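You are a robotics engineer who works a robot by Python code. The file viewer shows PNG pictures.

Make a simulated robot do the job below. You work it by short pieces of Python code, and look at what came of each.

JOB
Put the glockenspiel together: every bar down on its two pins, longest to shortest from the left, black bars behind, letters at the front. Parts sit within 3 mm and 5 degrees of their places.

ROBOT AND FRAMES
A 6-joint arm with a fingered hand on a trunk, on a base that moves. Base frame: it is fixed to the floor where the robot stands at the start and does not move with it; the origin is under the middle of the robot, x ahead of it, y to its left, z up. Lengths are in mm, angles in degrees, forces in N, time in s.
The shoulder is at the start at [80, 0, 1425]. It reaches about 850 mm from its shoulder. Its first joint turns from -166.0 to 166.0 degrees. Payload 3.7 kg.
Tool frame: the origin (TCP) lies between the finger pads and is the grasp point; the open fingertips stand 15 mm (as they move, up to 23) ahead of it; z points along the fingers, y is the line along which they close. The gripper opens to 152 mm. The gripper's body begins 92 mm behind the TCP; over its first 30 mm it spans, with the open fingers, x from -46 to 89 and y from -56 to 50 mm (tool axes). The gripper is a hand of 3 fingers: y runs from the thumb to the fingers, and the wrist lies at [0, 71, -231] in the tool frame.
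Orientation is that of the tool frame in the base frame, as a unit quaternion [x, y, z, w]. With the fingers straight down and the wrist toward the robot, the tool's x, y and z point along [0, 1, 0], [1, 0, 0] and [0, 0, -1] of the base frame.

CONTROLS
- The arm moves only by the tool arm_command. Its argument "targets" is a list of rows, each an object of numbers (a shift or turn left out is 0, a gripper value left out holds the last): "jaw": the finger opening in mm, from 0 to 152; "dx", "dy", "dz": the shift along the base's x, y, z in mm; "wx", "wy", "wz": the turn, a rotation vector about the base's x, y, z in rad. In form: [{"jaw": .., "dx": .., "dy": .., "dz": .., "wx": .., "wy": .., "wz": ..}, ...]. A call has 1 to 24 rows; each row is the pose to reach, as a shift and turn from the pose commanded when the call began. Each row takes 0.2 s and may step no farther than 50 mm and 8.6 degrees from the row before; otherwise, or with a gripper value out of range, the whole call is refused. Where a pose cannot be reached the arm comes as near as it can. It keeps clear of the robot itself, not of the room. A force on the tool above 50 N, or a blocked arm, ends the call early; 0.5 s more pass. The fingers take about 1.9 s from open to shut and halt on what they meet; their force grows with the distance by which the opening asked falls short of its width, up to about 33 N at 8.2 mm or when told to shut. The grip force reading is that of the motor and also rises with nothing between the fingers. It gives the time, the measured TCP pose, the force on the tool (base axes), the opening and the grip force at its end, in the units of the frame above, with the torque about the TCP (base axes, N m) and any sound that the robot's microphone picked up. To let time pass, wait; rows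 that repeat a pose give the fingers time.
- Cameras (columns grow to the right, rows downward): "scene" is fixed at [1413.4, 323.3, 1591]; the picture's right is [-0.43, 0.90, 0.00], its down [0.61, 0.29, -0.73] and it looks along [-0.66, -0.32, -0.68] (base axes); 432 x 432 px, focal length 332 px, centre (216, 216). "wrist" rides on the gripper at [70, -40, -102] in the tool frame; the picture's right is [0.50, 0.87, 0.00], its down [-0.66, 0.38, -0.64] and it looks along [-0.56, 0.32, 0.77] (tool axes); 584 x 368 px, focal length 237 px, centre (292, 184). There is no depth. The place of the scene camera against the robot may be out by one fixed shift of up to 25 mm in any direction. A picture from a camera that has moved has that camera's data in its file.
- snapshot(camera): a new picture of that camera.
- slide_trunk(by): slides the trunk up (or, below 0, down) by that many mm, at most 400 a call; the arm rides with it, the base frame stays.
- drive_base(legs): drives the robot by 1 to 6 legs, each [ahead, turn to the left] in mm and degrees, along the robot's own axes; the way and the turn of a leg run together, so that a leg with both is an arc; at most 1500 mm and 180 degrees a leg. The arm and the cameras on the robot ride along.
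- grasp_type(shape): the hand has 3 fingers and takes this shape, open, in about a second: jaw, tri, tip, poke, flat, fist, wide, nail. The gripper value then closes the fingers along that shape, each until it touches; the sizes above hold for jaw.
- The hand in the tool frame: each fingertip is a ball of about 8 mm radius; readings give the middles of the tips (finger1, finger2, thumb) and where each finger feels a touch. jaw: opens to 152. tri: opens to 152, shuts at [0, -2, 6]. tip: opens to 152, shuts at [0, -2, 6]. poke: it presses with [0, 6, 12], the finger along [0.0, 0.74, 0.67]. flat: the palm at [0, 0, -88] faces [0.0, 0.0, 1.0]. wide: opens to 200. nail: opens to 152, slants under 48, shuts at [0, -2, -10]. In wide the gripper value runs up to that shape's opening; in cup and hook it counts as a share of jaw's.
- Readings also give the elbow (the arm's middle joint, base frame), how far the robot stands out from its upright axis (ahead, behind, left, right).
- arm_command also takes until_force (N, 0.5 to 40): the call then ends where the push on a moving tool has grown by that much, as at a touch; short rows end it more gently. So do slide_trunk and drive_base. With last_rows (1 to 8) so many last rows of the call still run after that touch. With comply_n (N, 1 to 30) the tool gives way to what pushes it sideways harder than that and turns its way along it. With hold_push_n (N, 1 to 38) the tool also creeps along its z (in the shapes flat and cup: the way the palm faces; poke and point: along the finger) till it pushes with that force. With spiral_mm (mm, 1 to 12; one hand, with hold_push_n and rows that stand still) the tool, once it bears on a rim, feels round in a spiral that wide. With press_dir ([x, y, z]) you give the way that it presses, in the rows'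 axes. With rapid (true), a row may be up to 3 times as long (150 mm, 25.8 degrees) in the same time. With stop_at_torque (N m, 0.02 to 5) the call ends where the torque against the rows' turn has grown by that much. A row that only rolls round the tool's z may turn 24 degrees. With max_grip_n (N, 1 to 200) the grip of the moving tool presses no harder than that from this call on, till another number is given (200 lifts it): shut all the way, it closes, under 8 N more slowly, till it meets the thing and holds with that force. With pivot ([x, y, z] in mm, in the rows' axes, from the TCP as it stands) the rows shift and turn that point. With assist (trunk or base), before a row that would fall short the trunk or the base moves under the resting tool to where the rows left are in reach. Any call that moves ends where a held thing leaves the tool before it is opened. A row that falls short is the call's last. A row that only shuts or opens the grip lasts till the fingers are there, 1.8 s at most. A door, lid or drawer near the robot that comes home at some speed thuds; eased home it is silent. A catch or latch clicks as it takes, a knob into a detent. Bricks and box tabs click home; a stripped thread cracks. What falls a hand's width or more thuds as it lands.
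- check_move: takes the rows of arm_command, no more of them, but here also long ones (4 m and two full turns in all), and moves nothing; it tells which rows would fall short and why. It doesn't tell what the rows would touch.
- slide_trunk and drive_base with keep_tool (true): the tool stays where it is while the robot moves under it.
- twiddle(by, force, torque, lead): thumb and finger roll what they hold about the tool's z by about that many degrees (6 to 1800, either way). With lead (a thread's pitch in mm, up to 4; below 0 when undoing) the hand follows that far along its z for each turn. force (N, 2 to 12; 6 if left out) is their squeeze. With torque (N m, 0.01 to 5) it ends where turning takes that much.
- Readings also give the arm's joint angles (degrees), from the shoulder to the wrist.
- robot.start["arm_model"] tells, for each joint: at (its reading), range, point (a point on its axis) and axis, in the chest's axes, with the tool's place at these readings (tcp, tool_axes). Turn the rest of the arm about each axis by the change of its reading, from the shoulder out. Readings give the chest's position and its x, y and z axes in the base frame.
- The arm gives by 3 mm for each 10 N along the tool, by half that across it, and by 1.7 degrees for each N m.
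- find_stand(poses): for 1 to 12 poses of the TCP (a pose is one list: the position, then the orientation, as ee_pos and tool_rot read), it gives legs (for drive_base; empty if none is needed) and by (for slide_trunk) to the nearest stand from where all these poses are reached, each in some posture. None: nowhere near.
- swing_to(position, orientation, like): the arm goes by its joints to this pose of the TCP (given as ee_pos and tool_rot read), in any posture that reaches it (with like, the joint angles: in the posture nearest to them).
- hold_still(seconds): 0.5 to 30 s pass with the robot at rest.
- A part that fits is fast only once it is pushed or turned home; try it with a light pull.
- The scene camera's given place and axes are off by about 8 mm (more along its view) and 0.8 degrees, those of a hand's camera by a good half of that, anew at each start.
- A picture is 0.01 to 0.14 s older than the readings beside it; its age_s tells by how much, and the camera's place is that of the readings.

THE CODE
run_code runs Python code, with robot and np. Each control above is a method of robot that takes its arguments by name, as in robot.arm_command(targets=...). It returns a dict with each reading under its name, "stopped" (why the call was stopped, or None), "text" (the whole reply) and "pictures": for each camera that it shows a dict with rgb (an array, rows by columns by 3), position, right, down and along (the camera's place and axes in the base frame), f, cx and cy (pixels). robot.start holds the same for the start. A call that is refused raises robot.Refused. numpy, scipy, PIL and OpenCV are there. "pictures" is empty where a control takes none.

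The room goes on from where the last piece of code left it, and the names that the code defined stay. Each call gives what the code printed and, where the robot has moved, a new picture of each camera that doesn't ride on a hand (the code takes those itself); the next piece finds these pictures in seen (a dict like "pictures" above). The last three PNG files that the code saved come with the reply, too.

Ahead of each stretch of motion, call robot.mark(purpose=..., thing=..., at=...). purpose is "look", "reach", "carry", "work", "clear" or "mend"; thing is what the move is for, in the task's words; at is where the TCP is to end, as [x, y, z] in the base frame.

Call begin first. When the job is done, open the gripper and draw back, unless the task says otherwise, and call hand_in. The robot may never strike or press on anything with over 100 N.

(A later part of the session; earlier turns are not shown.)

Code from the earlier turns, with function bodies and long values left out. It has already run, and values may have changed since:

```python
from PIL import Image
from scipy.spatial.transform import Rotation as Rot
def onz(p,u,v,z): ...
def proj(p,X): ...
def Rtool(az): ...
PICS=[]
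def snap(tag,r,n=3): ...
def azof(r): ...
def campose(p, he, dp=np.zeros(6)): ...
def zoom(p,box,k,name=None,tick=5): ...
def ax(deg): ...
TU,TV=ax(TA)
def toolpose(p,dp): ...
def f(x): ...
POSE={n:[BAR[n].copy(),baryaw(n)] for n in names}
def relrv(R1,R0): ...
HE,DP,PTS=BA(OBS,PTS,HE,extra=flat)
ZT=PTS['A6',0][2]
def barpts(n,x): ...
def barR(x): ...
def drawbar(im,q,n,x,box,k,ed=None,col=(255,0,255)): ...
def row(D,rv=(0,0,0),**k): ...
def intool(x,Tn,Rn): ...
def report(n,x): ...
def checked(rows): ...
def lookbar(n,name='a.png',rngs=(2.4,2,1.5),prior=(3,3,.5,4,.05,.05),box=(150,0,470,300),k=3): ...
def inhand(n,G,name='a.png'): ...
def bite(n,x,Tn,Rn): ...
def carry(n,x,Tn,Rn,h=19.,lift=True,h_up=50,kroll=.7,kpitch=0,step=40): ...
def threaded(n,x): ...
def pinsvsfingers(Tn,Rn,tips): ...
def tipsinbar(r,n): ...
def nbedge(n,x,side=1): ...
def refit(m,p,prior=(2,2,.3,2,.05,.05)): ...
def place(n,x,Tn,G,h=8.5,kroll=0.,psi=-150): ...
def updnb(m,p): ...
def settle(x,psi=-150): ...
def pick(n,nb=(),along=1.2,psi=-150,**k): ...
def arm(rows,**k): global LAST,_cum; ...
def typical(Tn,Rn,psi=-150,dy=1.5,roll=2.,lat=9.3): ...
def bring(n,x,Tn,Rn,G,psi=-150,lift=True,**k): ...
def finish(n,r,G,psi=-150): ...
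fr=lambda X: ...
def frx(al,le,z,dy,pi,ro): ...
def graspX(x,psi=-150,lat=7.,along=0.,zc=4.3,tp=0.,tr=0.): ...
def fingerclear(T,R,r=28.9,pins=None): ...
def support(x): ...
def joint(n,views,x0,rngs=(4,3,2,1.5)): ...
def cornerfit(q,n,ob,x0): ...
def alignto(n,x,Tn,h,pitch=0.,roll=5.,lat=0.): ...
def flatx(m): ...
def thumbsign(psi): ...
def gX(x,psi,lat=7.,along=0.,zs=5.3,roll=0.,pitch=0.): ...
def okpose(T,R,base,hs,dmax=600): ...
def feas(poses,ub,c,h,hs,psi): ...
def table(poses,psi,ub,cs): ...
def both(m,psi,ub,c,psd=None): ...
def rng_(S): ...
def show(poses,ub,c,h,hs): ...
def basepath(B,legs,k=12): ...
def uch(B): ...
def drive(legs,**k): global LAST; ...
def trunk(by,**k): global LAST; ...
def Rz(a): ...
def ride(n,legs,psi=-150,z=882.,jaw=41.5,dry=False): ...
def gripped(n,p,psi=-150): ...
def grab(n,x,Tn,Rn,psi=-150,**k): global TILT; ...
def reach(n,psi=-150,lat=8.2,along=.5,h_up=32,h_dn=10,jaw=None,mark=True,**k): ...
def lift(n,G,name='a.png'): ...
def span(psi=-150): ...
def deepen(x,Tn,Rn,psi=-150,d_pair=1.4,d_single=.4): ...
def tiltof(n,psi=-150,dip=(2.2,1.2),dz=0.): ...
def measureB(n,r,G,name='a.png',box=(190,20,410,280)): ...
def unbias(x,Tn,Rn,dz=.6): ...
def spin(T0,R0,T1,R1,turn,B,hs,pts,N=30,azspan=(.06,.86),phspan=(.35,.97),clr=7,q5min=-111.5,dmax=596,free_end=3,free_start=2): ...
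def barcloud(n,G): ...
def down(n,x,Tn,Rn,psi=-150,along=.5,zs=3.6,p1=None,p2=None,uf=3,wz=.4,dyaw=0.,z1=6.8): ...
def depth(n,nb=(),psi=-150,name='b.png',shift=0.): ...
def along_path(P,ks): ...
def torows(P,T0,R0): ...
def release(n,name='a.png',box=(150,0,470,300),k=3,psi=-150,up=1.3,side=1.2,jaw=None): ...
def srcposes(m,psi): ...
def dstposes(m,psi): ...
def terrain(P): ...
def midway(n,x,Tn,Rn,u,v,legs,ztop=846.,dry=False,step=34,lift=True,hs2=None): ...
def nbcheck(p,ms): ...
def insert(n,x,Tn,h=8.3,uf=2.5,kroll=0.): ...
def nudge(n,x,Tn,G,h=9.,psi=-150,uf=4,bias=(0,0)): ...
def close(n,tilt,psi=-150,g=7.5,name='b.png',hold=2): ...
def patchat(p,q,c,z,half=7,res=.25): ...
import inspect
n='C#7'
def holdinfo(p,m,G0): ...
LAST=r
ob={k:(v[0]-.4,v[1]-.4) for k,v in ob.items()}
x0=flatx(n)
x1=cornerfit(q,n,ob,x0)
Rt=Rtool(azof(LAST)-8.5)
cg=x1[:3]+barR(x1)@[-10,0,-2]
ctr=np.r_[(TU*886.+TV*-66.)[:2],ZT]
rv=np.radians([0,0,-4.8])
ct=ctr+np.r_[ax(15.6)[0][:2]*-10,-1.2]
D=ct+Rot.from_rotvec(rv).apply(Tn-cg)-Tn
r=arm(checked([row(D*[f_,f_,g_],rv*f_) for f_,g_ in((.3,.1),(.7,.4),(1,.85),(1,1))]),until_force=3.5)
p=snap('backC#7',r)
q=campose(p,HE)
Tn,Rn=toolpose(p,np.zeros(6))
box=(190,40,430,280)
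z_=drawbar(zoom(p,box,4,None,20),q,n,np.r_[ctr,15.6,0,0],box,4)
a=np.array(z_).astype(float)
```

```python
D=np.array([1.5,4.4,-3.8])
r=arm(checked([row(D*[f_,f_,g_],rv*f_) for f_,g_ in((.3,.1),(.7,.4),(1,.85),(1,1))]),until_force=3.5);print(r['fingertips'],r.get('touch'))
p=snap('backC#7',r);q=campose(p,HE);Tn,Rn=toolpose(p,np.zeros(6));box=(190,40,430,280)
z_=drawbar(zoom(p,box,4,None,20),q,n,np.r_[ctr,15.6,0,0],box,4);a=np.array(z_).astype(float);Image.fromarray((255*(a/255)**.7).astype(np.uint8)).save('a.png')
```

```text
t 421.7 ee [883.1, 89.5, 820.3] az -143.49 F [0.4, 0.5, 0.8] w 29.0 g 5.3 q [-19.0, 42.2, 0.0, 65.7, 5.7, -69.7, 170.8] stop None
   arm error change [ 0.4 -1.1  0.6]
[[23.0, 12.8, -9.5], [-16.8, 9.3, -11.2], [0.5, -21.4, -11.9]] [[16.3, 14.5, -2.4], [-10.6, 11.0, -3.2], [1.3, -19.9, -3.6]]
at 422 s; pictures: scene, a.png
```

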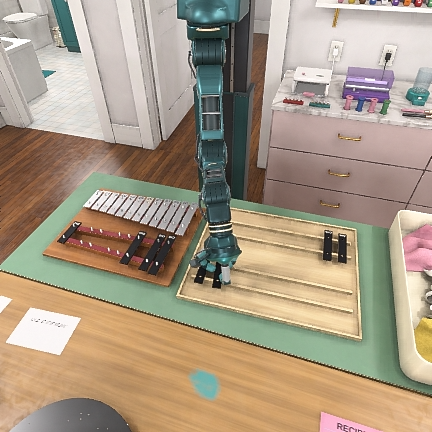

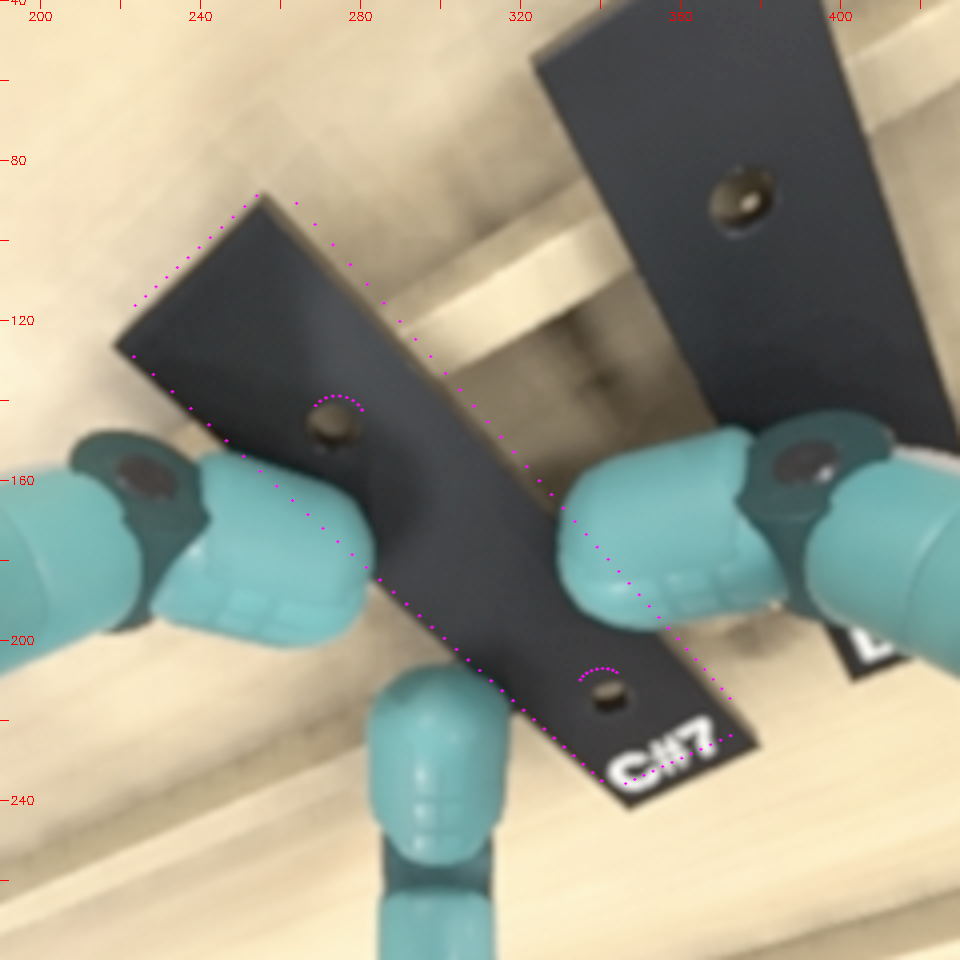

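```python
ob={'fl':(218.5,126.5),'fr':(256,88.5),'h1':(273.5,146.5),'h0':(342.25,214),'nr':(380.25,226.5),'nl':(347.5,242.5)}
ob={k:(v[0]-.4,v[1]-.4) for k,v in ob.items()}
x1=cornerfit(q,n,ob,np.r_[ctr,17,0,0]);print(x1.round(1),(x1[:3]@TU).round(1),(x1[:3]@TV).round(1))
POSE[n]=[np.r_[x1[:2],ZT],x1[3]]
T,R=gX(flatx(n),-150,8.,2.5,zs=9);D=T-Tn;rv=relrv(R,Rn);print(D.round(1),np.degrees(rv).round(1))
r=arm(checked([row([0,0,1.],jaw=41.5),row([0,0,2.5],jaw=41.5),row(D*[.5,.5,1],rv*.45),row(D,rv*.9),row(D,rv)]),max_grip_n=200);JAWNOW=41.5;print(r['fingertips'],r.get('touch'))
x,Tn,Rn=lookbar(n);p=PICS[-1];q=campose(p,HE);sc,xn=refit('D#7',p);print(nbedge(n,x,-1),span())
box=(190,0,480,290);z_=drawbar(drawbar(zoom(p,box,3,None,20),q,n,x,box,3),q,'D#7',xn,box,3);a=np.array(z_).astype(float);Image.fromarray((255*(a/255)**.7).astype(np.uint8)).save('a.png')
```

```text
corner fit [-0.4  0.1  0.8  0.3  3.4  1.8] 0.8
[884.2  82.8 825.1  17.3   3.4   1.8] 885.6 -65.9
[1.5 1.1 2.4] [ 1.4 -0.9 10.8]
t 423.2 ee [884.4, 91.1, 823.3] az -132.82 F [0.6, 0.1, -0.3] w 40.4 g 0.0 q [-17.3, 42.2, 0.0, 65.7, 14.5, -70.6, 158.5] stop None
   arm error change [-0.2  0.5  0.6]
[[25.3, 14.4, -10.2], [-24.3, 14.8, -10.1], [0.3, -29.0, -9.6]] None
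C#7 seen minus map [-0.12  0.4   0.71  0.45  0.   -0.  ] edges 104 score 258 med 0.32
 neighbour D#7 [-0.6  0.4  0.  -0.2  0.7  0. ] score 226 sd [0.14 0.11 0.29 0.1 ]
(array([33.0681828 , 36.32544836, 39.58271392]), 'D#7') 43.47444257853847
at 423 s; pictures: scene, a.png
```

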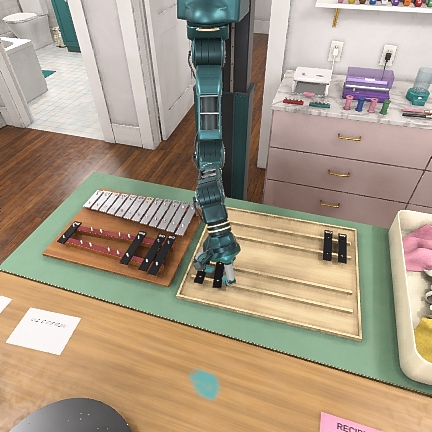

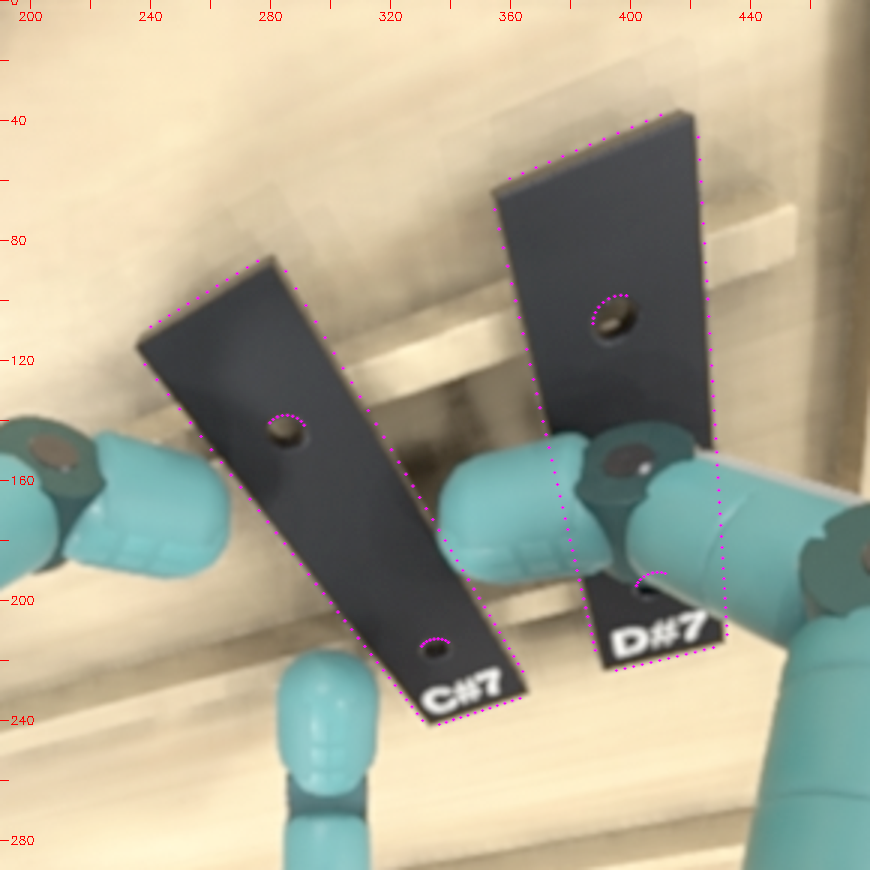

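```python
x=unbias(x,Tn,Rn,x[2]-ZT)
r=down(n,x,Tn,Rn,along=2.5,p1=23.,p2=22.8,zs=3.1,wz=0,uf=3.5,dyaw=0.,z1=6.5)
x,Tn,Rn=depth(n)
```

```text
edge 60.0 pair 23.0 22.8 single -20.5 -20.7 other edge 36.5
t 424.4 ee [882.3, 91.2, 816.6] az -132.2 F [0.6, 0.3, -0.7] w 40.4 g 0.1 q [-17.4, 41.5, 0.0, 65.8, 14.8, -69.6, 157.8] stop None
   arm error change [-1.  -0.5 -1.1]
descend [-1.1  0.6 -5.6] [-0.  -0.1  0.6]
tips [[1.4, -21.2, 2.4], [-23.8, 21.6, 2.3], [26.5, 22.2, 2.1]] touch []
  C#7 moved [ 0.3 -0.7  0.6 -0.   0.  -0. ] score 251 z sd 0.25 bias -0.42 ball height 2.4
  tips [[1.9, -20.6, 2.6], [-23.3, 22.2, 2.4], [27.0, 22.8, 2.3]]
at 424 s; pictures: scene, b.png
```

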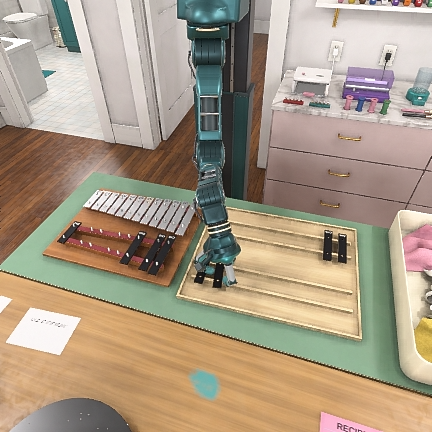

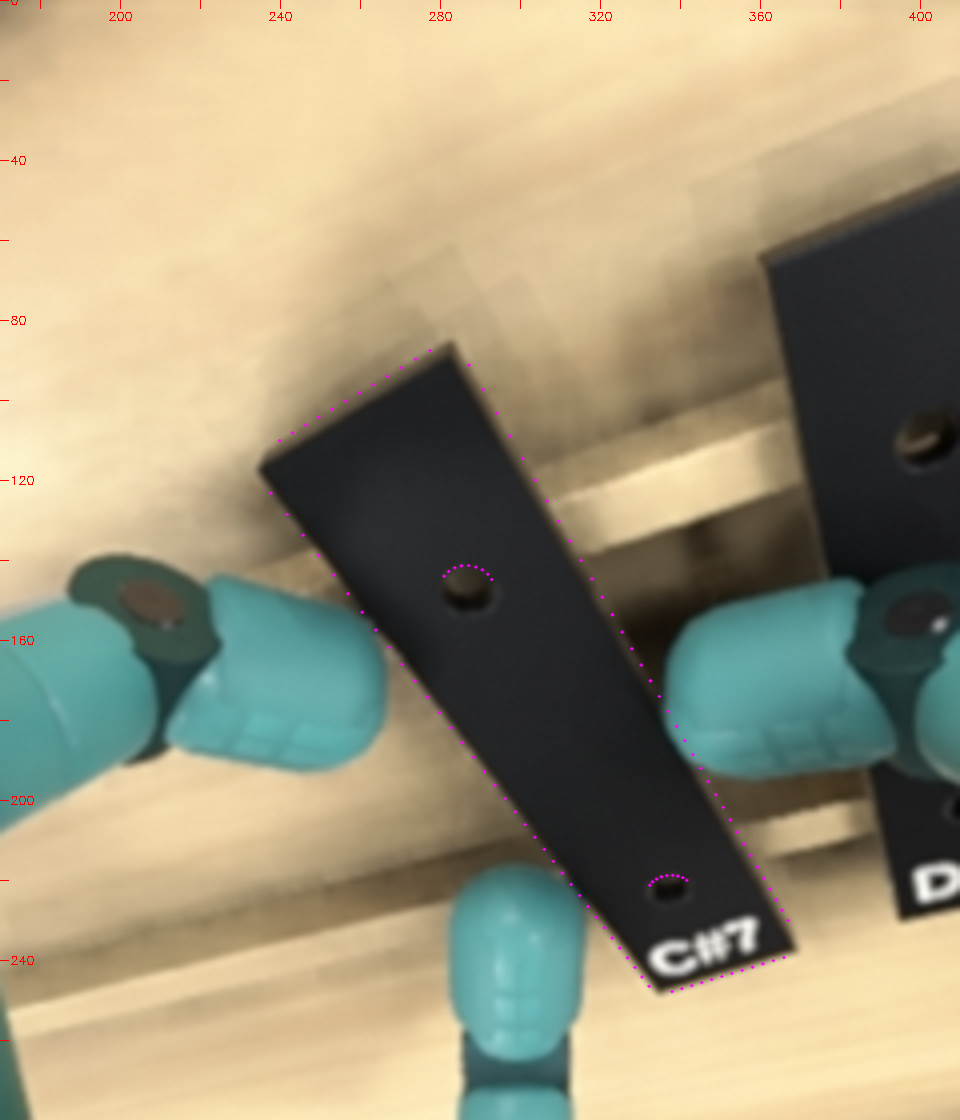

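```python
x,Tn,Rn,G=close(n,tiltof(n,dip=(1.6,1.4),dz=-.6),hold=4);holdinfo(PICS[-1],n,G);holdinfo(PICS[157],n,G);holdinfo(PICS[149],'F#7',G)
```

```text
t 425.9 ee [883.1, 89.6, 818.0] az -132.21 F [-0.8, -0.3, 2.5] w 30.9 g 7.7 q [-17.9, 43.2, 0.0, 63.0, 13.4, -70.4, 158.1] stop None
   arm error change [ 0.9 -1.3  1.6]
tips [[1.5, -20.6, 4.8], [-15.2, 17.0, 4.9], [20.5, 18.7, 5.4]] touch [[-0.6, -14.5, -2.0], [-13.0, 9.3, -2.6], [17.7, 11.1, -2.6]]
[[24.0, 14.0, -10.4], [-16.9, 9.7, -11.0], [-0.5, -22.0, -12.4]] [[17.6, 12.6, -3.7], [-9.2, 11.4, -3.4], [4.6, -16.1, -4.2]]
gripped: moved by [ 0.3 -2.1  0.   2.2  0.6  3.3] score 249 in tool [ 7.6  6.9 -6.5]
touch in bar axes [[-0.4, -11.6, -1.8], [-11.8, 12.5, -3.9], [18.9, 13.2, -3.6]]
gripC#7 G [ 7.7  6.8 -6.7] normal in tool [3.4 2.8] sc 236 bias -0.41 tips in bar [[1.4, -17.5, 5.0], [-14.0, 20.6, 2.9], [21.7, 21.1, 3.8]]
gripC#7 G [ 9.4  4.  -9.4] normal in tool [-0.5  2.1] sc 213 bias -1.17 tips in bar [[-2.2, -16.5, 1.9], [-18.4, 21.4, 2.2], [20.0, 20.6, 0.8]]
gripF#7 G [ 6.2  7.6 -5.4] normal in tool [0.9 1.2] sc 205 bias -0.42 tips in bar [[3.0, -17.1, 4.7], [-13.0, 19.9, 5.2], [24.7, 20.1, 4.6]]
at 426 s; pictures: scene, b.png
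```

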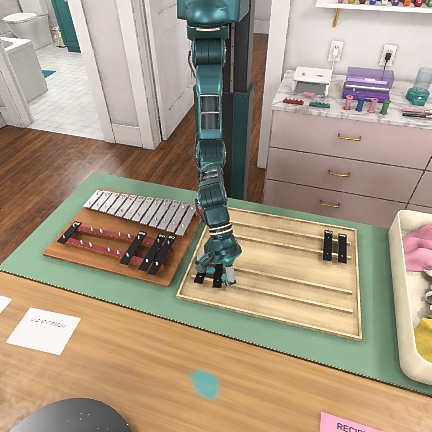

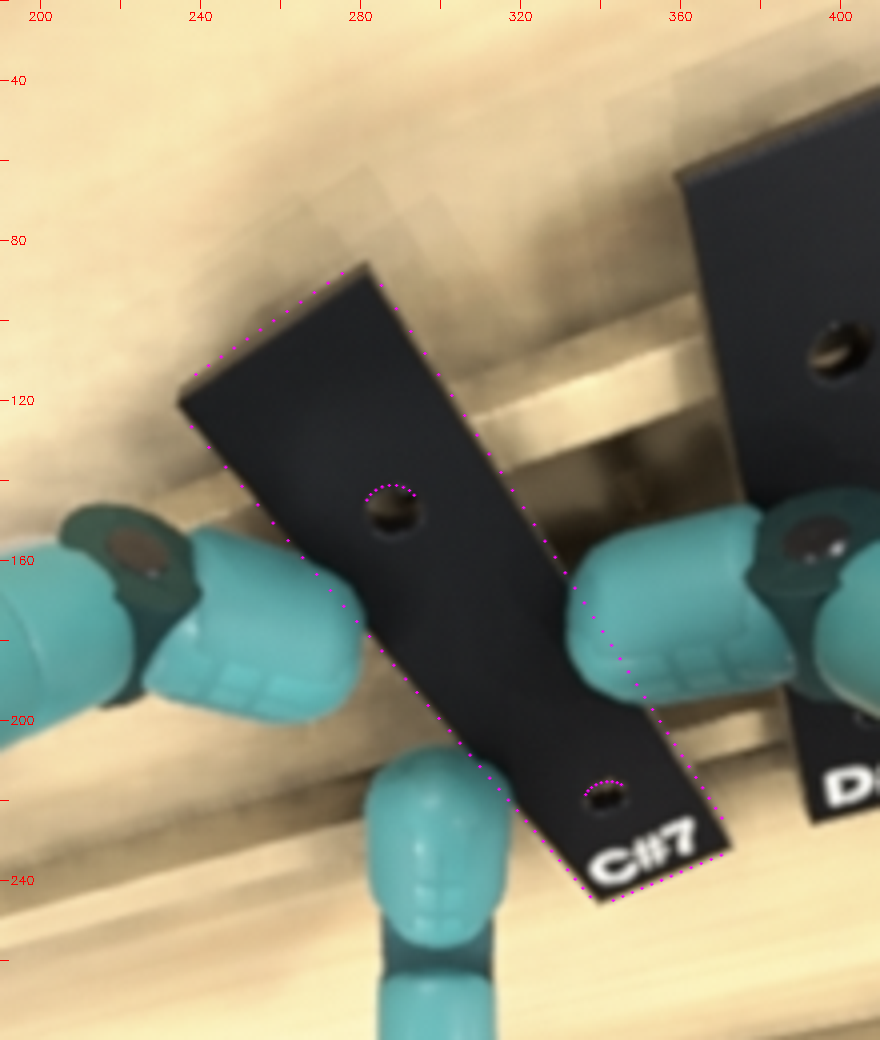

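```python
x,Tn,Rn,G=lift(n,G);print(LAST.get('touch'));holdinfo(PICS[-1],n,G)
```

```text
t 426.6 ee [882.4, 91.2, 824.2] az -132.2 F [0.4, 0.4, -0.1] w 29.8 g 7.5 q [-17.9, 43.3, 0.0, 64.2, 13.3, -71.6, 158.5] stop None
   arm error change [-0.7  1.6 -0.8]
[[23.8, 14.1, -8.8], [-16.1, 9.2, -10.7], [-0.3, -19.3, -12.1]]
[884.7  80.3 830.7  19.4   1.5   4.7] [ 8.6  6.8 -6.2] 265 {'s+': -0.57, 'e+': -0.37, 'h+': 0.35, 's-': -0.57, 'e-': -0.53, 'h-': -0.41}
touch in bar axes [[-1.8, -12.1, -3.2], [-11.4, 14.6, -3.6], [16.5, 12.8, -3.1]]
[[18.1, 13.9, -1.8], [-9.9, 9.7, -4.2], [5.0, -14.0, -4.5]]
liftC#7 G [ 8.6  6.8 -6.3] normal in tool [5.3 2.8] sc 264 bias -0.52 tips in bar [[0.8, -16.5, 4.3], [-13.9, 20.9, 2.3], [18.7, 20.8, 3.7]]
at 427 s; pictures: scene, a.png
```

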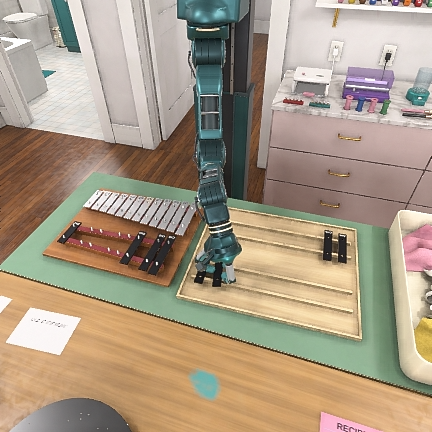

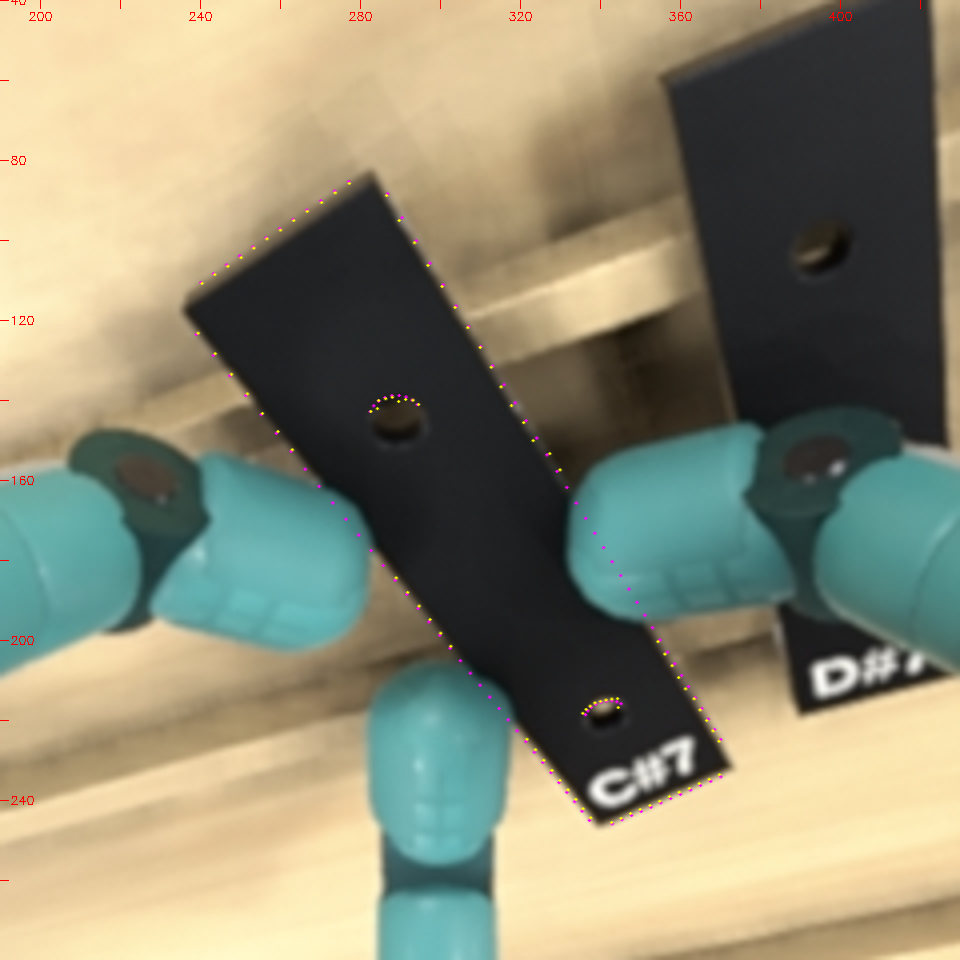

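```python
r=carry(n,x,Tn,Rn,kroll=0,kpitch=1,lift=False,step=34,h_up=46)
x,Tn,Rn,x2=measureB(n,r,G)
```

```text
t 430.1 ee [936.1, -300.8, 853.4] az -143.39 F [0.0, -0.2, 0.3] w 29.8 g 7.0 q [25.1, 46.1, 0.0, 64.8, 29.9, -84.6, 130.5] stop None
   arm error change [ 0.1 -0.3 -1.9]
[[23.8, 14.1, -8.8], [-16.1, 9.0, -12.5], [-0.3, -19.3, -12.1]] [[16.9, 15.2, -1.3], [-8.8, 10.4, -3.8], [4.9, -14.2, -4.6]]
pins 3 3 dp [-0.2   0.34  0.6 ] [-0.05  0.01  0.02] med 0.13
yaw err 0.2 pitch -0.0 roll 4.4 | pin minus hole (along,left,height): [[-0.55, -0.55, 17.9], [-0.55, -0.76, 17.9]]
  edge fit shift [ 0.2 -0.1 -0.1  0.2  0.2  0.2] score 258 bias -0.52 yaw err 0.39 pitch 0.1 roll 4.6 | pin minus hole (along,left,height): [[-0.74, -0.34, 17.9], [-0.74, -0.75, 17.7]]
at 430 s; pictures: scene, a.png
```

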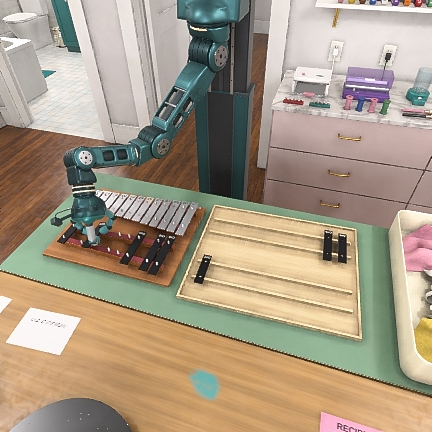

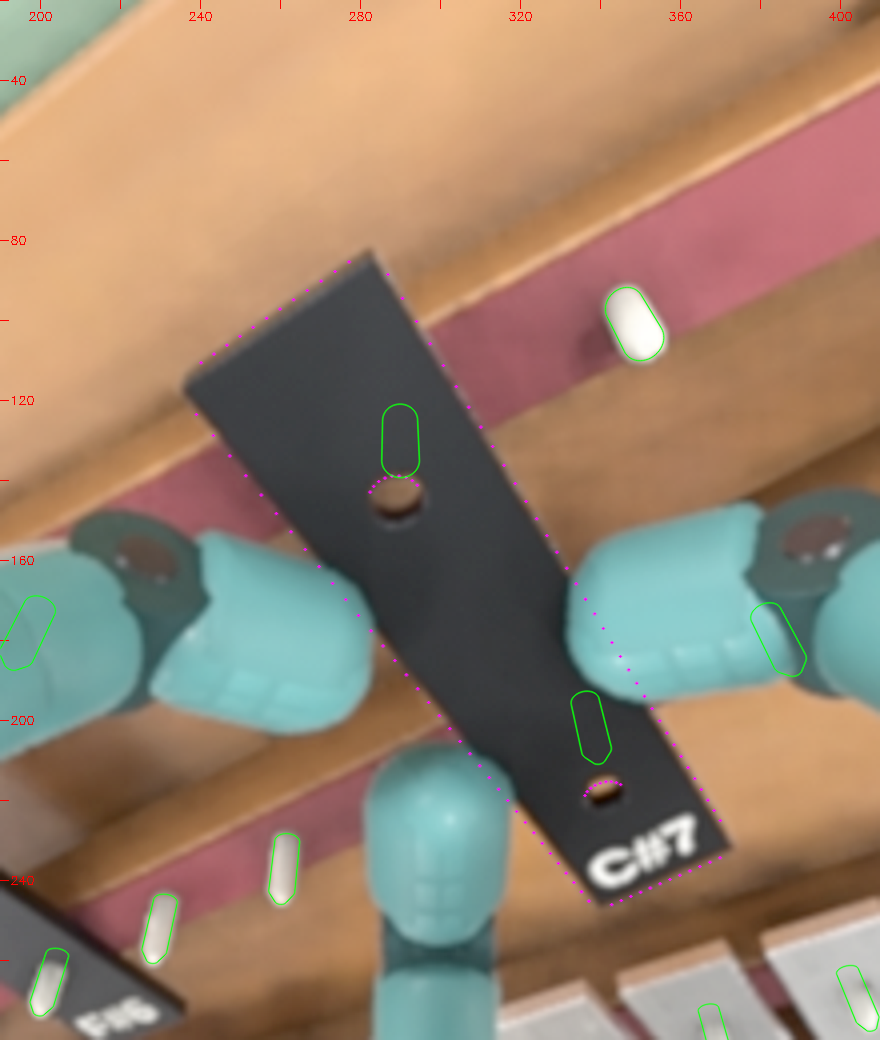

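```python
x=unbias((x+x2)/2,Tn,Rn,.6);G=intool(x,Tn,Rn);report(n,x)
r=insert(n,x,Tn,h=8,uf=3.2)
x,Tn,Rn,x2=measureB(n,r,G)
```

```text
yaw err 0.3 pitch 0.1 roll 4.5 | pin minus hole (along,left,height): [[-0.21, -0.62, 17.3], [-0.21, -0.93, 17.2]]
insert [-0.1 -0.7 -9.2] [ 0.  -0.1 -0.3]
t 431.8 ee [936.6, -301.4, 846.3] az -144.01 F [-0.2, 0.3, -0.5] w 29.9 g 7.7 q [25.1, 45.7, 0.0, 63.9, 29.7, -83.3, 130.3] stop None
   arm error change [0.6 0.1 2.1]
[[16.6, 14.3, -2.1], [-8.3, 9.9, -4.7], [5.3, -14.1, -5.2]]
pins 4 3 dp [ 0.17  0.51 -0.02] [-0.03 -0.01  0.04] med 0.12
yaw err -0.3 pitch 0.1 roll 4.4 | pin minus hole (along,left,height): [[-0.17, -0.18, 9.6], [-0.16, 0.14, 9.5]]
  edge fit shift [ 0.2 -0.2  0.5  0.2 -0.1 -0.2] score 231 bias -0.36 yaw err -0.12 pitch -0.1 roll 4.2 | pin minus hole (along,left,height): [[-0.37, 0.2, 10.0], [-0.37, 0.33, 10.0]]
at 432 s; pictures: scene, a.png
```

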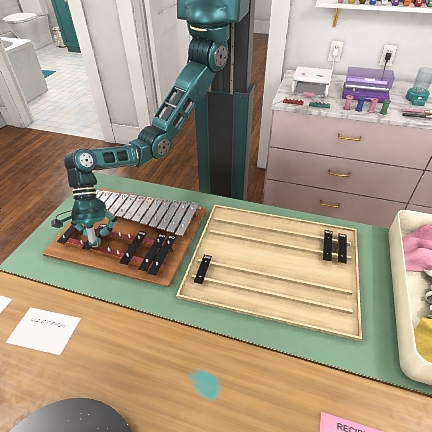

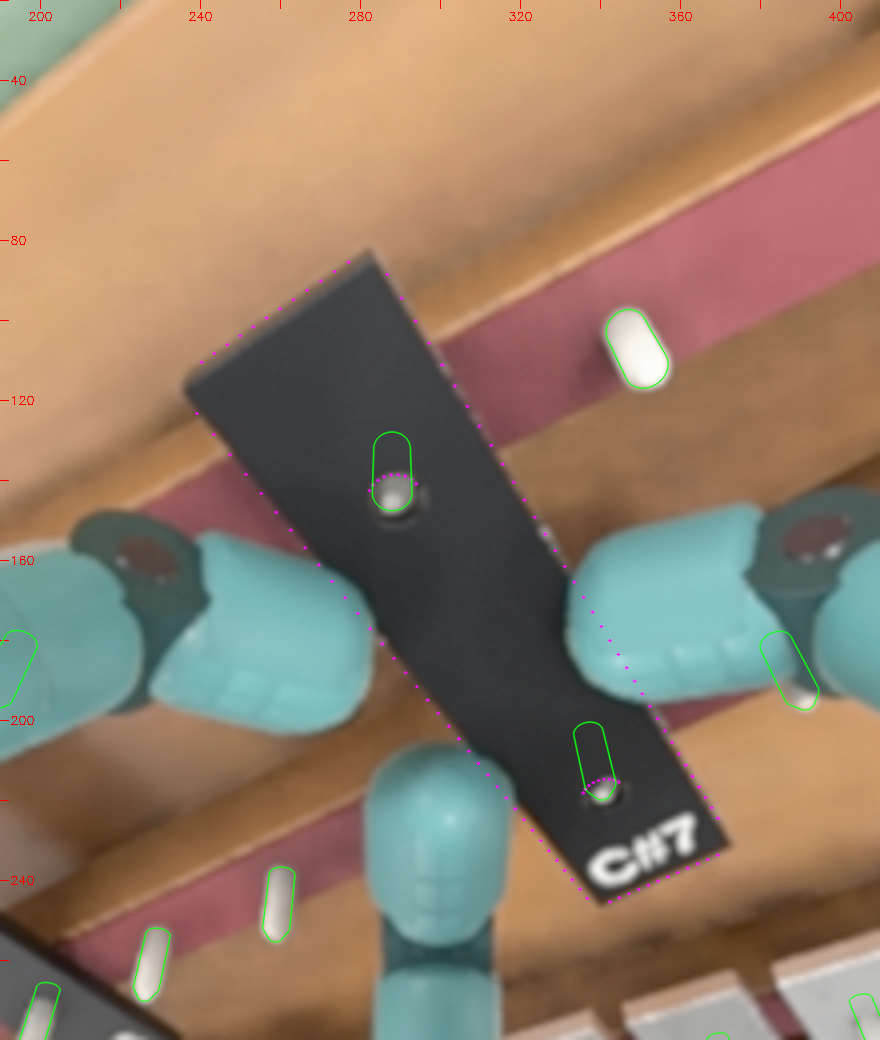

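```python
xs=release(n,up=0.,jaw=41.)
```

```text
t 433.3 ee [937.0, -301.4, 844.5] az -144.01 F [0.0, -0.4, 0.3] w 40.3 g 0.0 q [25.2, 45.8, 0.0, 63.5, 29.8, -83.1, 130.1] stop None
   arm error change [ 0.2  1.2 -1.8]
41.0 [[24.8, 14.2, -10.1], [-24.9, 15.4, -9.4], [0.3, -28.8, -9.2]] None
pins 5 3 dp [-0.36  0.01  0.87] [-0.04  0.03 -0.09] med 0.12
SEATED? C#7 score 278 yaw err -0.18 pitch -0.0 roll -1.2 | pin minus hole (along,left,height): [[-0.14, 0.32, 0.4], [-0.14, 0.51, 0.5]]
at 433 s; pictures: scene, a.png
```

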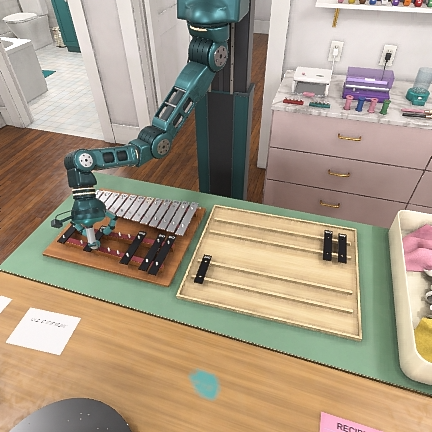

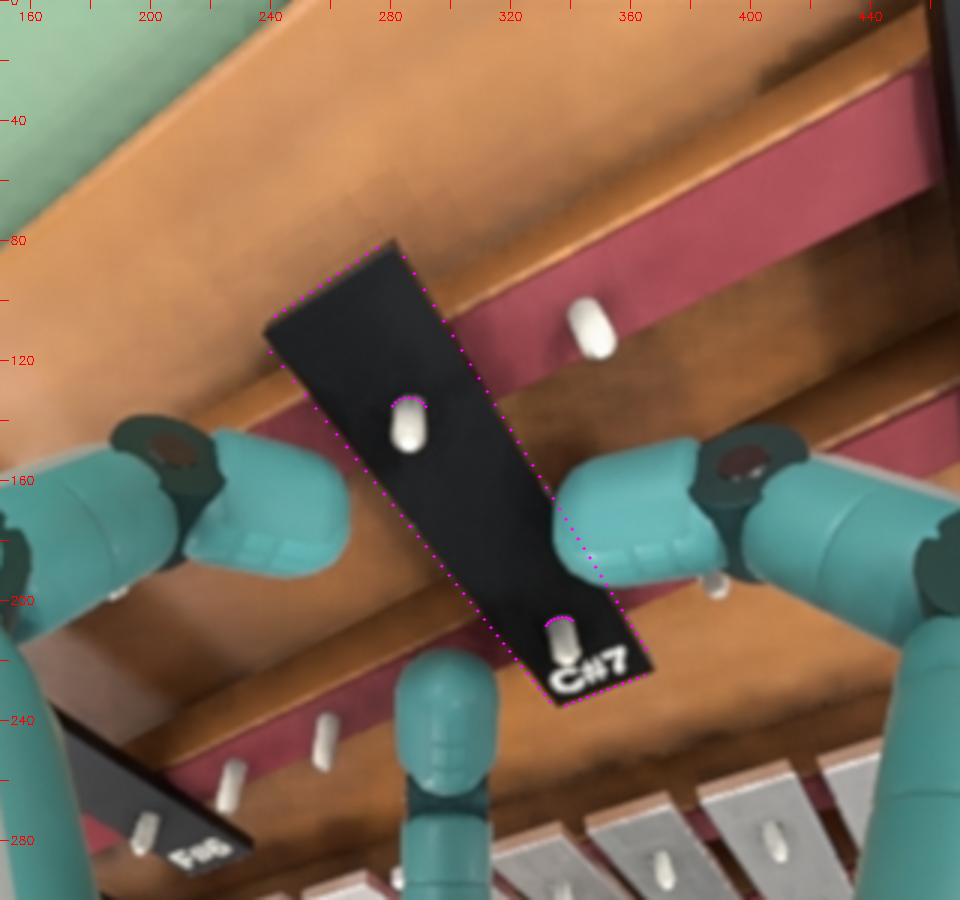

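```python
n='D#7';JAWNOW=41.5
x,Tn,Rn=reach(n,lat=8.5,h_up=32,along=1.)
p=PICS[-1];q=campose(p,HE);print(span(),x[:3]@TU,x[:3]@TV)
box=(190,0,520,300);z_=drawbar(zoom(p,box,3,None,20),q,n,x,box,3);Image.fromarray(np.array(z_)).save('a.png')
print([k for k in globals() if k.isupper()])
```

```text
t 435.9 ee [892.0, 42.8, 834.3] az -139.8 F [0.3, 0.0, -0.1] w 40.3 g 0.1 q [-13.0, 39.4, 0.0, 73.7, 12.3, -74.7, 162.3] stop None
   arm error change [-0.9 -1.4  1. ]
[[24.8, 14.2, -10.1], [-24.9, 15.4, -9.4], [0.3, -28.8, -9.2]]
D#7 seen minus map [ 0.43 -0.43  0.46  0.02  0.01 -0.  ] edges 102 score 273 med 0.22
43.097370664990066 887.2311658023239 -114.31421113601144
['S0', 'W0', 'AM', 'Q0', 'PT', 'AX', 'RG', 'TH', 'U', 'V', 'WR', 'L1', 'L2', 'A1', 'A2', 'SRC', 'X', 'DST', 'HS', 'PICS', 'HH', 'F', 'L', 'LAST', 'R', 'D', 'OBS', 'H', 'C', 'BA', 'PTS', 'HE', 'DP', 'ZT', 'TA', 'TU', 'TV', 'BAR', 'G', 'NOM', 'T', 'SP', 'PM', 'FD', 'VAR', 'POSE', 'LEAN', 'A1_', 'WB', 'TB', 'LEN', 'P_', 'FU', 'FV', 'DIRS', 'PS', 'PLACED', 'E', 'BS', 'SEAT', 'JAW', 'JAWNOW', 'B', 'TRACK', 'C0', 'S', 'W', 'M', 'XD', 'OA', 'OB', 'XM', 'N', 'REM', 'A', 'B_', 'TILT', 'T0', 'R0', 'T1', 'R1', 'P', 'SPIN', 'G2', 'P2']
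at 436 s; pictures: scene, a.png
```

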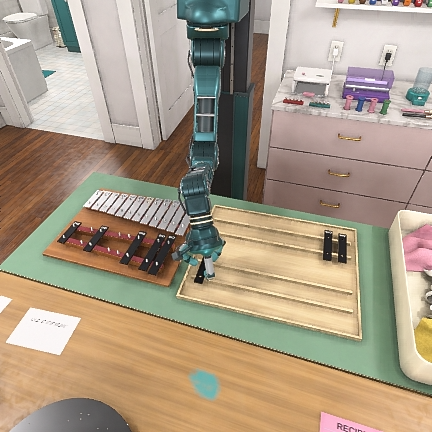

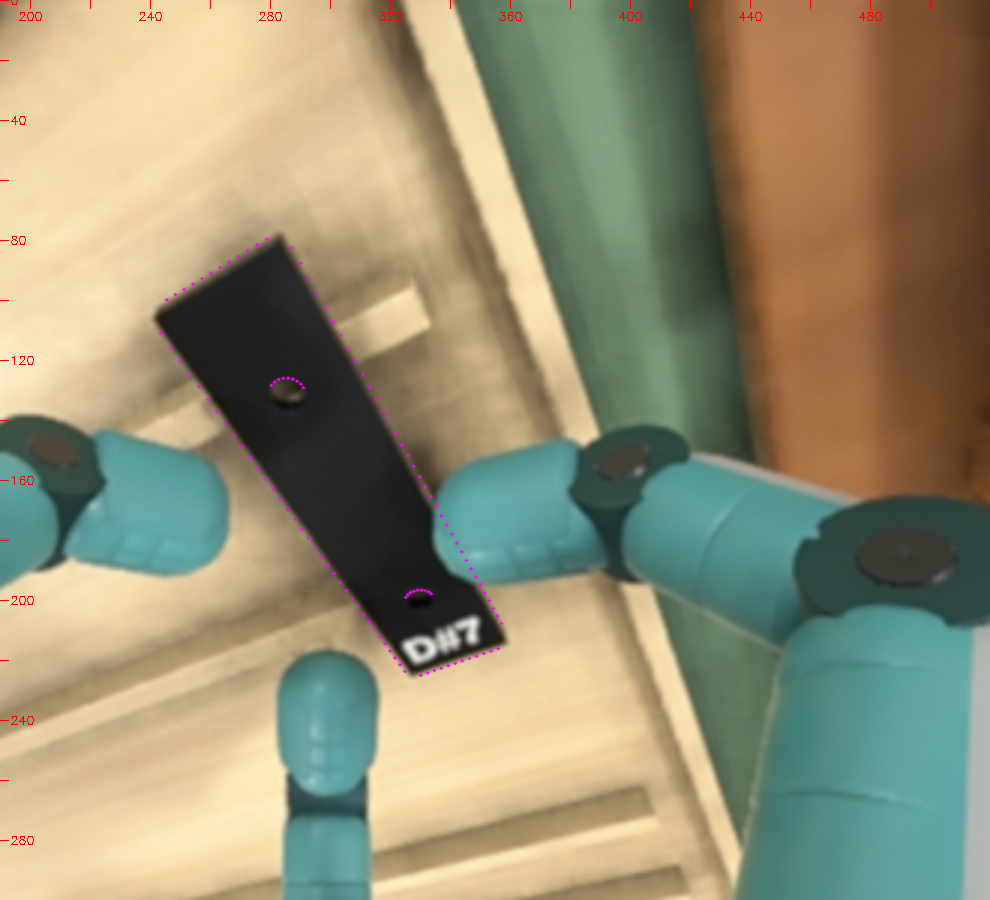

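```python
for z_ in(818,822,826,830):
    print(z_,[(lambda X:(round(X@TU,1),round(X@TV,1)))(onz(q,*px_,z_)) for px_ in[(325.5,0),(360,98),(377,143),(402,215),(436,296)]])
p1_=[k for k in PICS if k['tag']=='preC#7'][-1];q1=campose(p1_,HE);Image.fromarray(np.array(zoom(p1_,(400,0,584,200),4,None,10))).save('a.png')
for z_ in(818,822,826,830):
    print(z_,[np.round(proj(q1,onz(q,*px_,z_)),1).tolist() for px_ in[(345,55),(360,98),(377,143)]])
```

```text
818 [(np.float64(954.8), np.float64(-155.0)), (np.float64(910.7), np.float64(-154.2)), (np.float64(881.4), np.float64(-154.2)), (np.float64(813.8), np.float64(-152.9)), (np.float64(669.1), np.float64(-155.6))]
822 [(np.float64(955.1), np.float64(-154.7)), (np.float64(912.5), np.float64(-154.0)), (np.float64(884.1), np.float64(-154.0)), (np.float64(818.9), np.float64(-152.7)), (np.float64(679.0), np.float64(-155.3))]
826 [(np.float64(955.4), np.float64(-154.5)), (np.float64(914.3), np.float64(-153.7)), (np.float64(886.9), np.float64(-153.7)), (np.float64(823.9), np.float64(-152.5)), (np.float64(688.9), np.float64(-155.0))]
830 [(np.float64(955.8), np.float64(-154.2)), (np.float64(916.1), np.float64(-153.5)), (np.float64(889.7), np.float64(-153.5)), (np.float64(828.9), np.float64(-152.3)), (np.float64(698.7), np.float64(-154.7))]
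818 [[500.4, 14.3], [491.8, 73.3], [484.6, 131.5]]
822 [[507.5, 12.3], [497.8, 72.0], [489.8, 130.8]]
826 [[515.2, 10.2], [504.5, 70.6], [495.3, 130.0]]
830 [[523.6, 7.8], [511.7, 69.1], [501.4, 129.1]]
at 436 s; pictures: a.png
```

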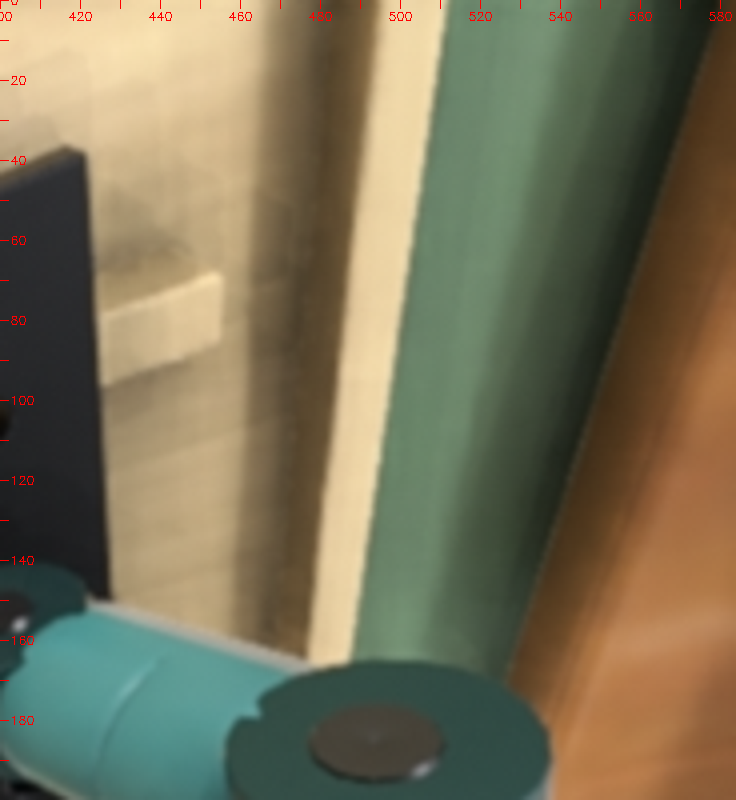

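```python
x=unbias(x,Tn,Rn,x[2]-ZT)
r=down(n,x,Tn,Rn,along=1.0,p1=22.7,p2=22.5,zs=3.1,wz=0,uf=3.5,dyaw=0.)
x,Tn,Rn=depth(n)
```

```text
edge 60.0 pair 22.7 22.5 single -20.4 -20.6 other edge 60.0
t 437.2 ee [893.4, 41.9, 817.1] az -139.8 F [-1.0, 0.7, 0.6] w 40.3 g 0.0 q [-12.9, 38.8, 0.0, 71.2, 12.6, -71.7, 161.5] stop None
   arm error change [ 0.7 -1.5 -0.4]
descend [  0.7   0.6 -16.8] [-0.2  0.1 -0.1]
tips [[1.1, -22.1, 2.8], [-24.9, 20.3, 2.2], [26.0, 20.6, 2.2]] touch []
  D#7 moved [-0.5 -0.2 -0.3 -0.   0.  -0. ] score 249 z sd 0.2 bias -0.34 ball height 3.5
  tips [[1.4, -21.0, 3.6], [-24.6, 21.4, 3.0], [26.3, 21.8, 3.0]]
at 437 s; pictures: scene, b.png
```

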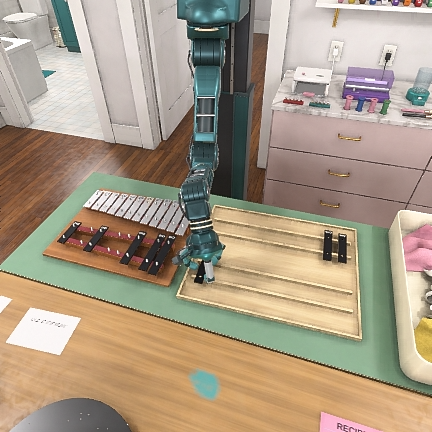

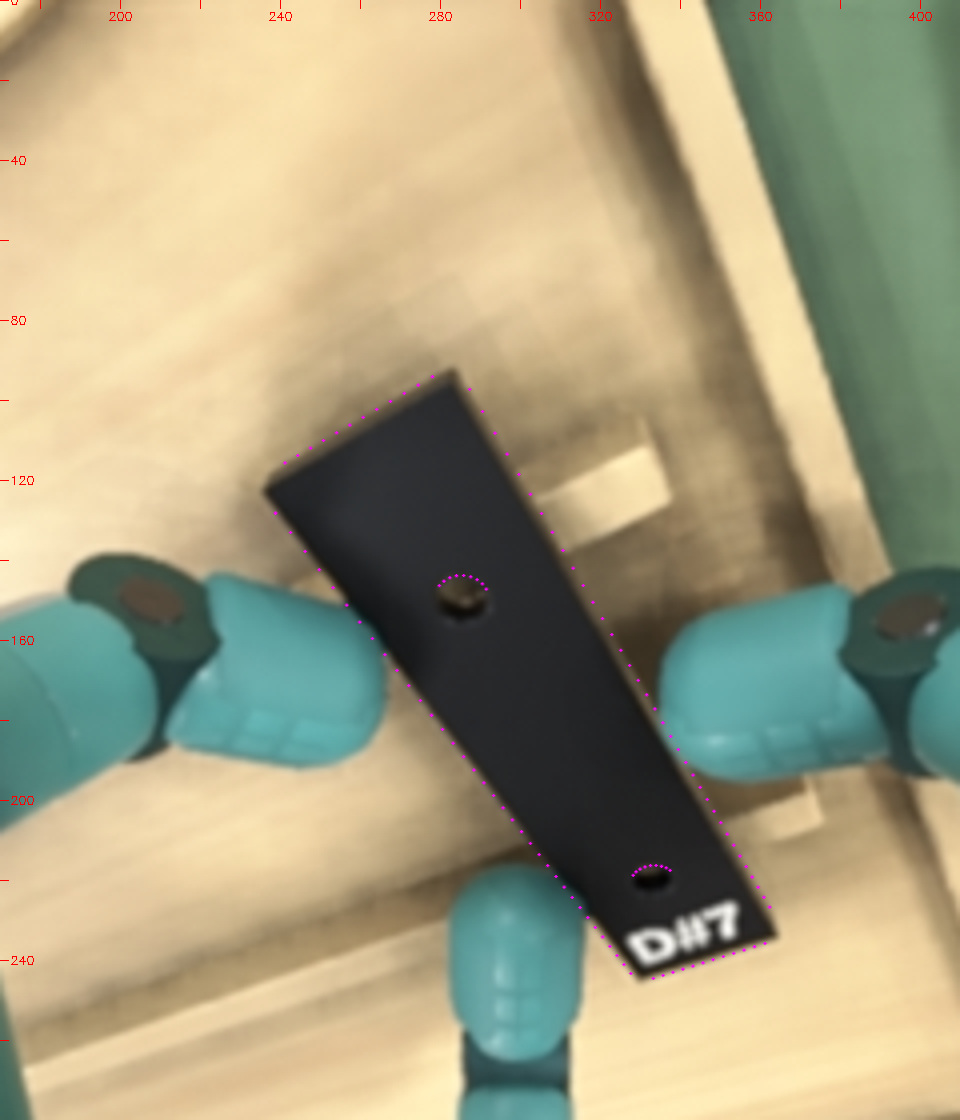

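```python
x,Tn,Rn,G=close(n,tiltof(n,dip=(1.6,1.5),dz=.1),hold=4);holdinfo(PICS[-1],n,G)
```

```text
t 439.0 ee [893.2, 42.2, 817.4] az -139.81 F [0.4, 0.3, 2.0] w 29.6 g 8.3 q [-13.7, 40.4, 0.0, 68.6, 10.7, -72.6, 161.8] stop None
   arm error change [0.  0.6 1.2]
tips [[1.9, -18.9, 4.2], [-15.6, 17.3, 4.4], [21.0, 18.7, 3.2]] touch [[-0.9, -14.9, -3.2], [-13.6, 9.6, -3.7], [18.3, 10.2, -4.4]]
[[22.8, 12.9, -10.3], [-17.3, 9.8, -11.2], [-0.1, -22.5, -10.9]] [[17.8, 13.0, -3.0], [-9.7, 11.7, -3.0], [5.8, -16.2, -3.0]]
gripped: moved by [-0.5 -2.6 -0.4  2.7  0.6  0.4] score 219 in tool [ 7.9  6.9 -5.6]
touch in bar axes [[-0.9, -11.7, -2.2], [-12.4, 13.3, -3.0], [19.5, 12.4, -3.3]]
gripD#7 G [ 7.9  6.9 -5.5] normal in tool [1.5 1.5] sc 215 bias -0.39 tips in bar [[1.6, -15.8, 5.3], [-14.1, 21.2, 5.1], [22.5, 20.8, 4.4]]
at 439 s; pictures: scene, b.png
```

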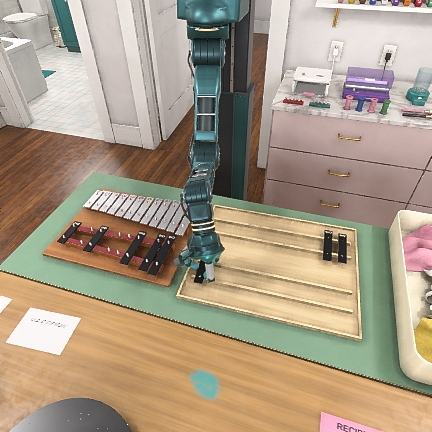

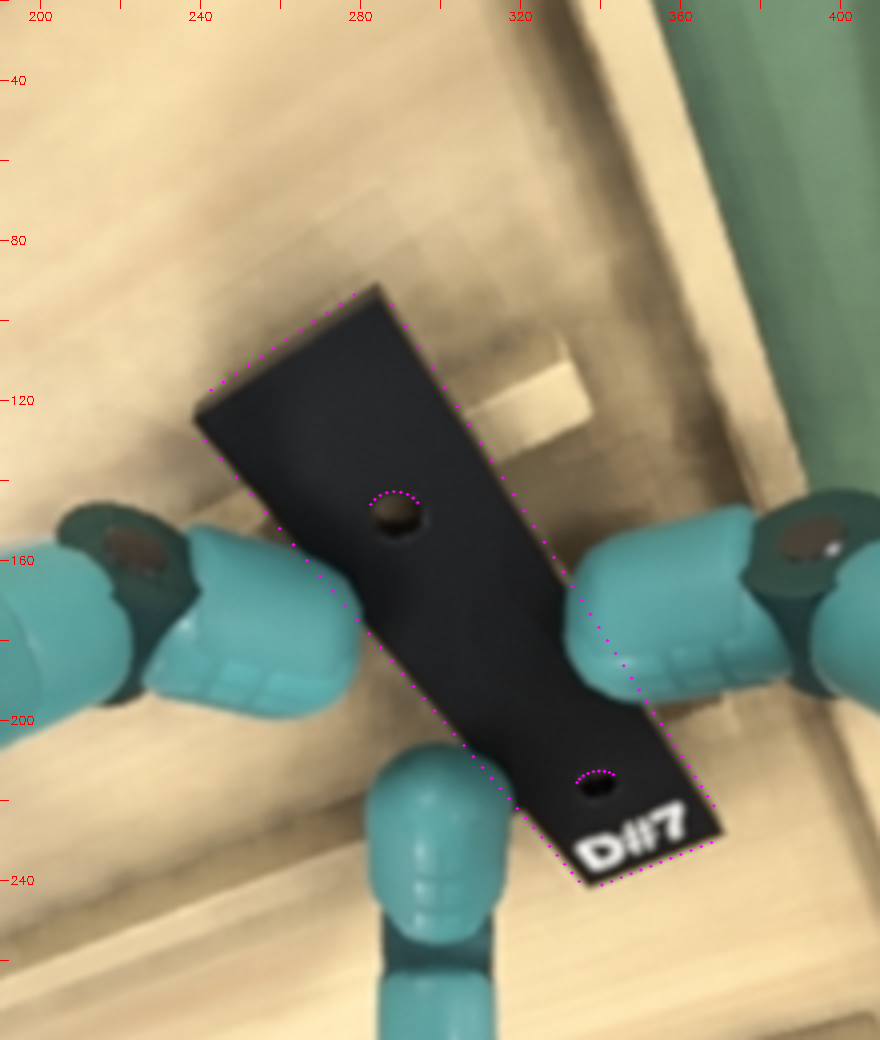

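```python
x,Tn,Rn,G=lift(n,G);print(LAST.get('touch'));holdinfo(PICS[-1],n,G)
```

```text
t 439.7 ee [893.0, 42.4, 823.8] az -139.81 F [0.8, -0.1, -0.8] w 28.6 g 7.0 q [-13.7, 40.8, 0.0, 69.3, 10.7, -73.5, 162.1] stop None
   arm error change [-0.2  0.2 -0.6]
[[23.8, 14.0, -8.2], [-16.1, 9.0, -11.7], [-0.3, -19.8, -10.4]]
[894.4  32.2 830.   11.5   1.4   3.8] [ 8.8  6.4 -5.5] 270 {'s+': -0.61, 'e+': -0.44, 'h+': 0.9, 's-': -0.64, 'e-': -0.57, 'h-': -0.52}
touch in bar axes [[-2.4, -11.6, -2.4], [-12.5, 13.5, -3.3], [15.5, 12.9, -3.1]]
[[17.6, 13.9, -2.0], [-9.2, 10.8, -3.6], [4.7, -13.5, -3.6]]
liftD#7 G [ 8.9  6.4 -5.6] normal in tool [4.9 2.6] sc 268 bias -0.57 tips in bar [[0.5, -16.4, 4.2], [-14.3, 21.2, 4.1], [18.6, 21.0, 2.9]]
at 440 s; pictures: scene, a.png
```

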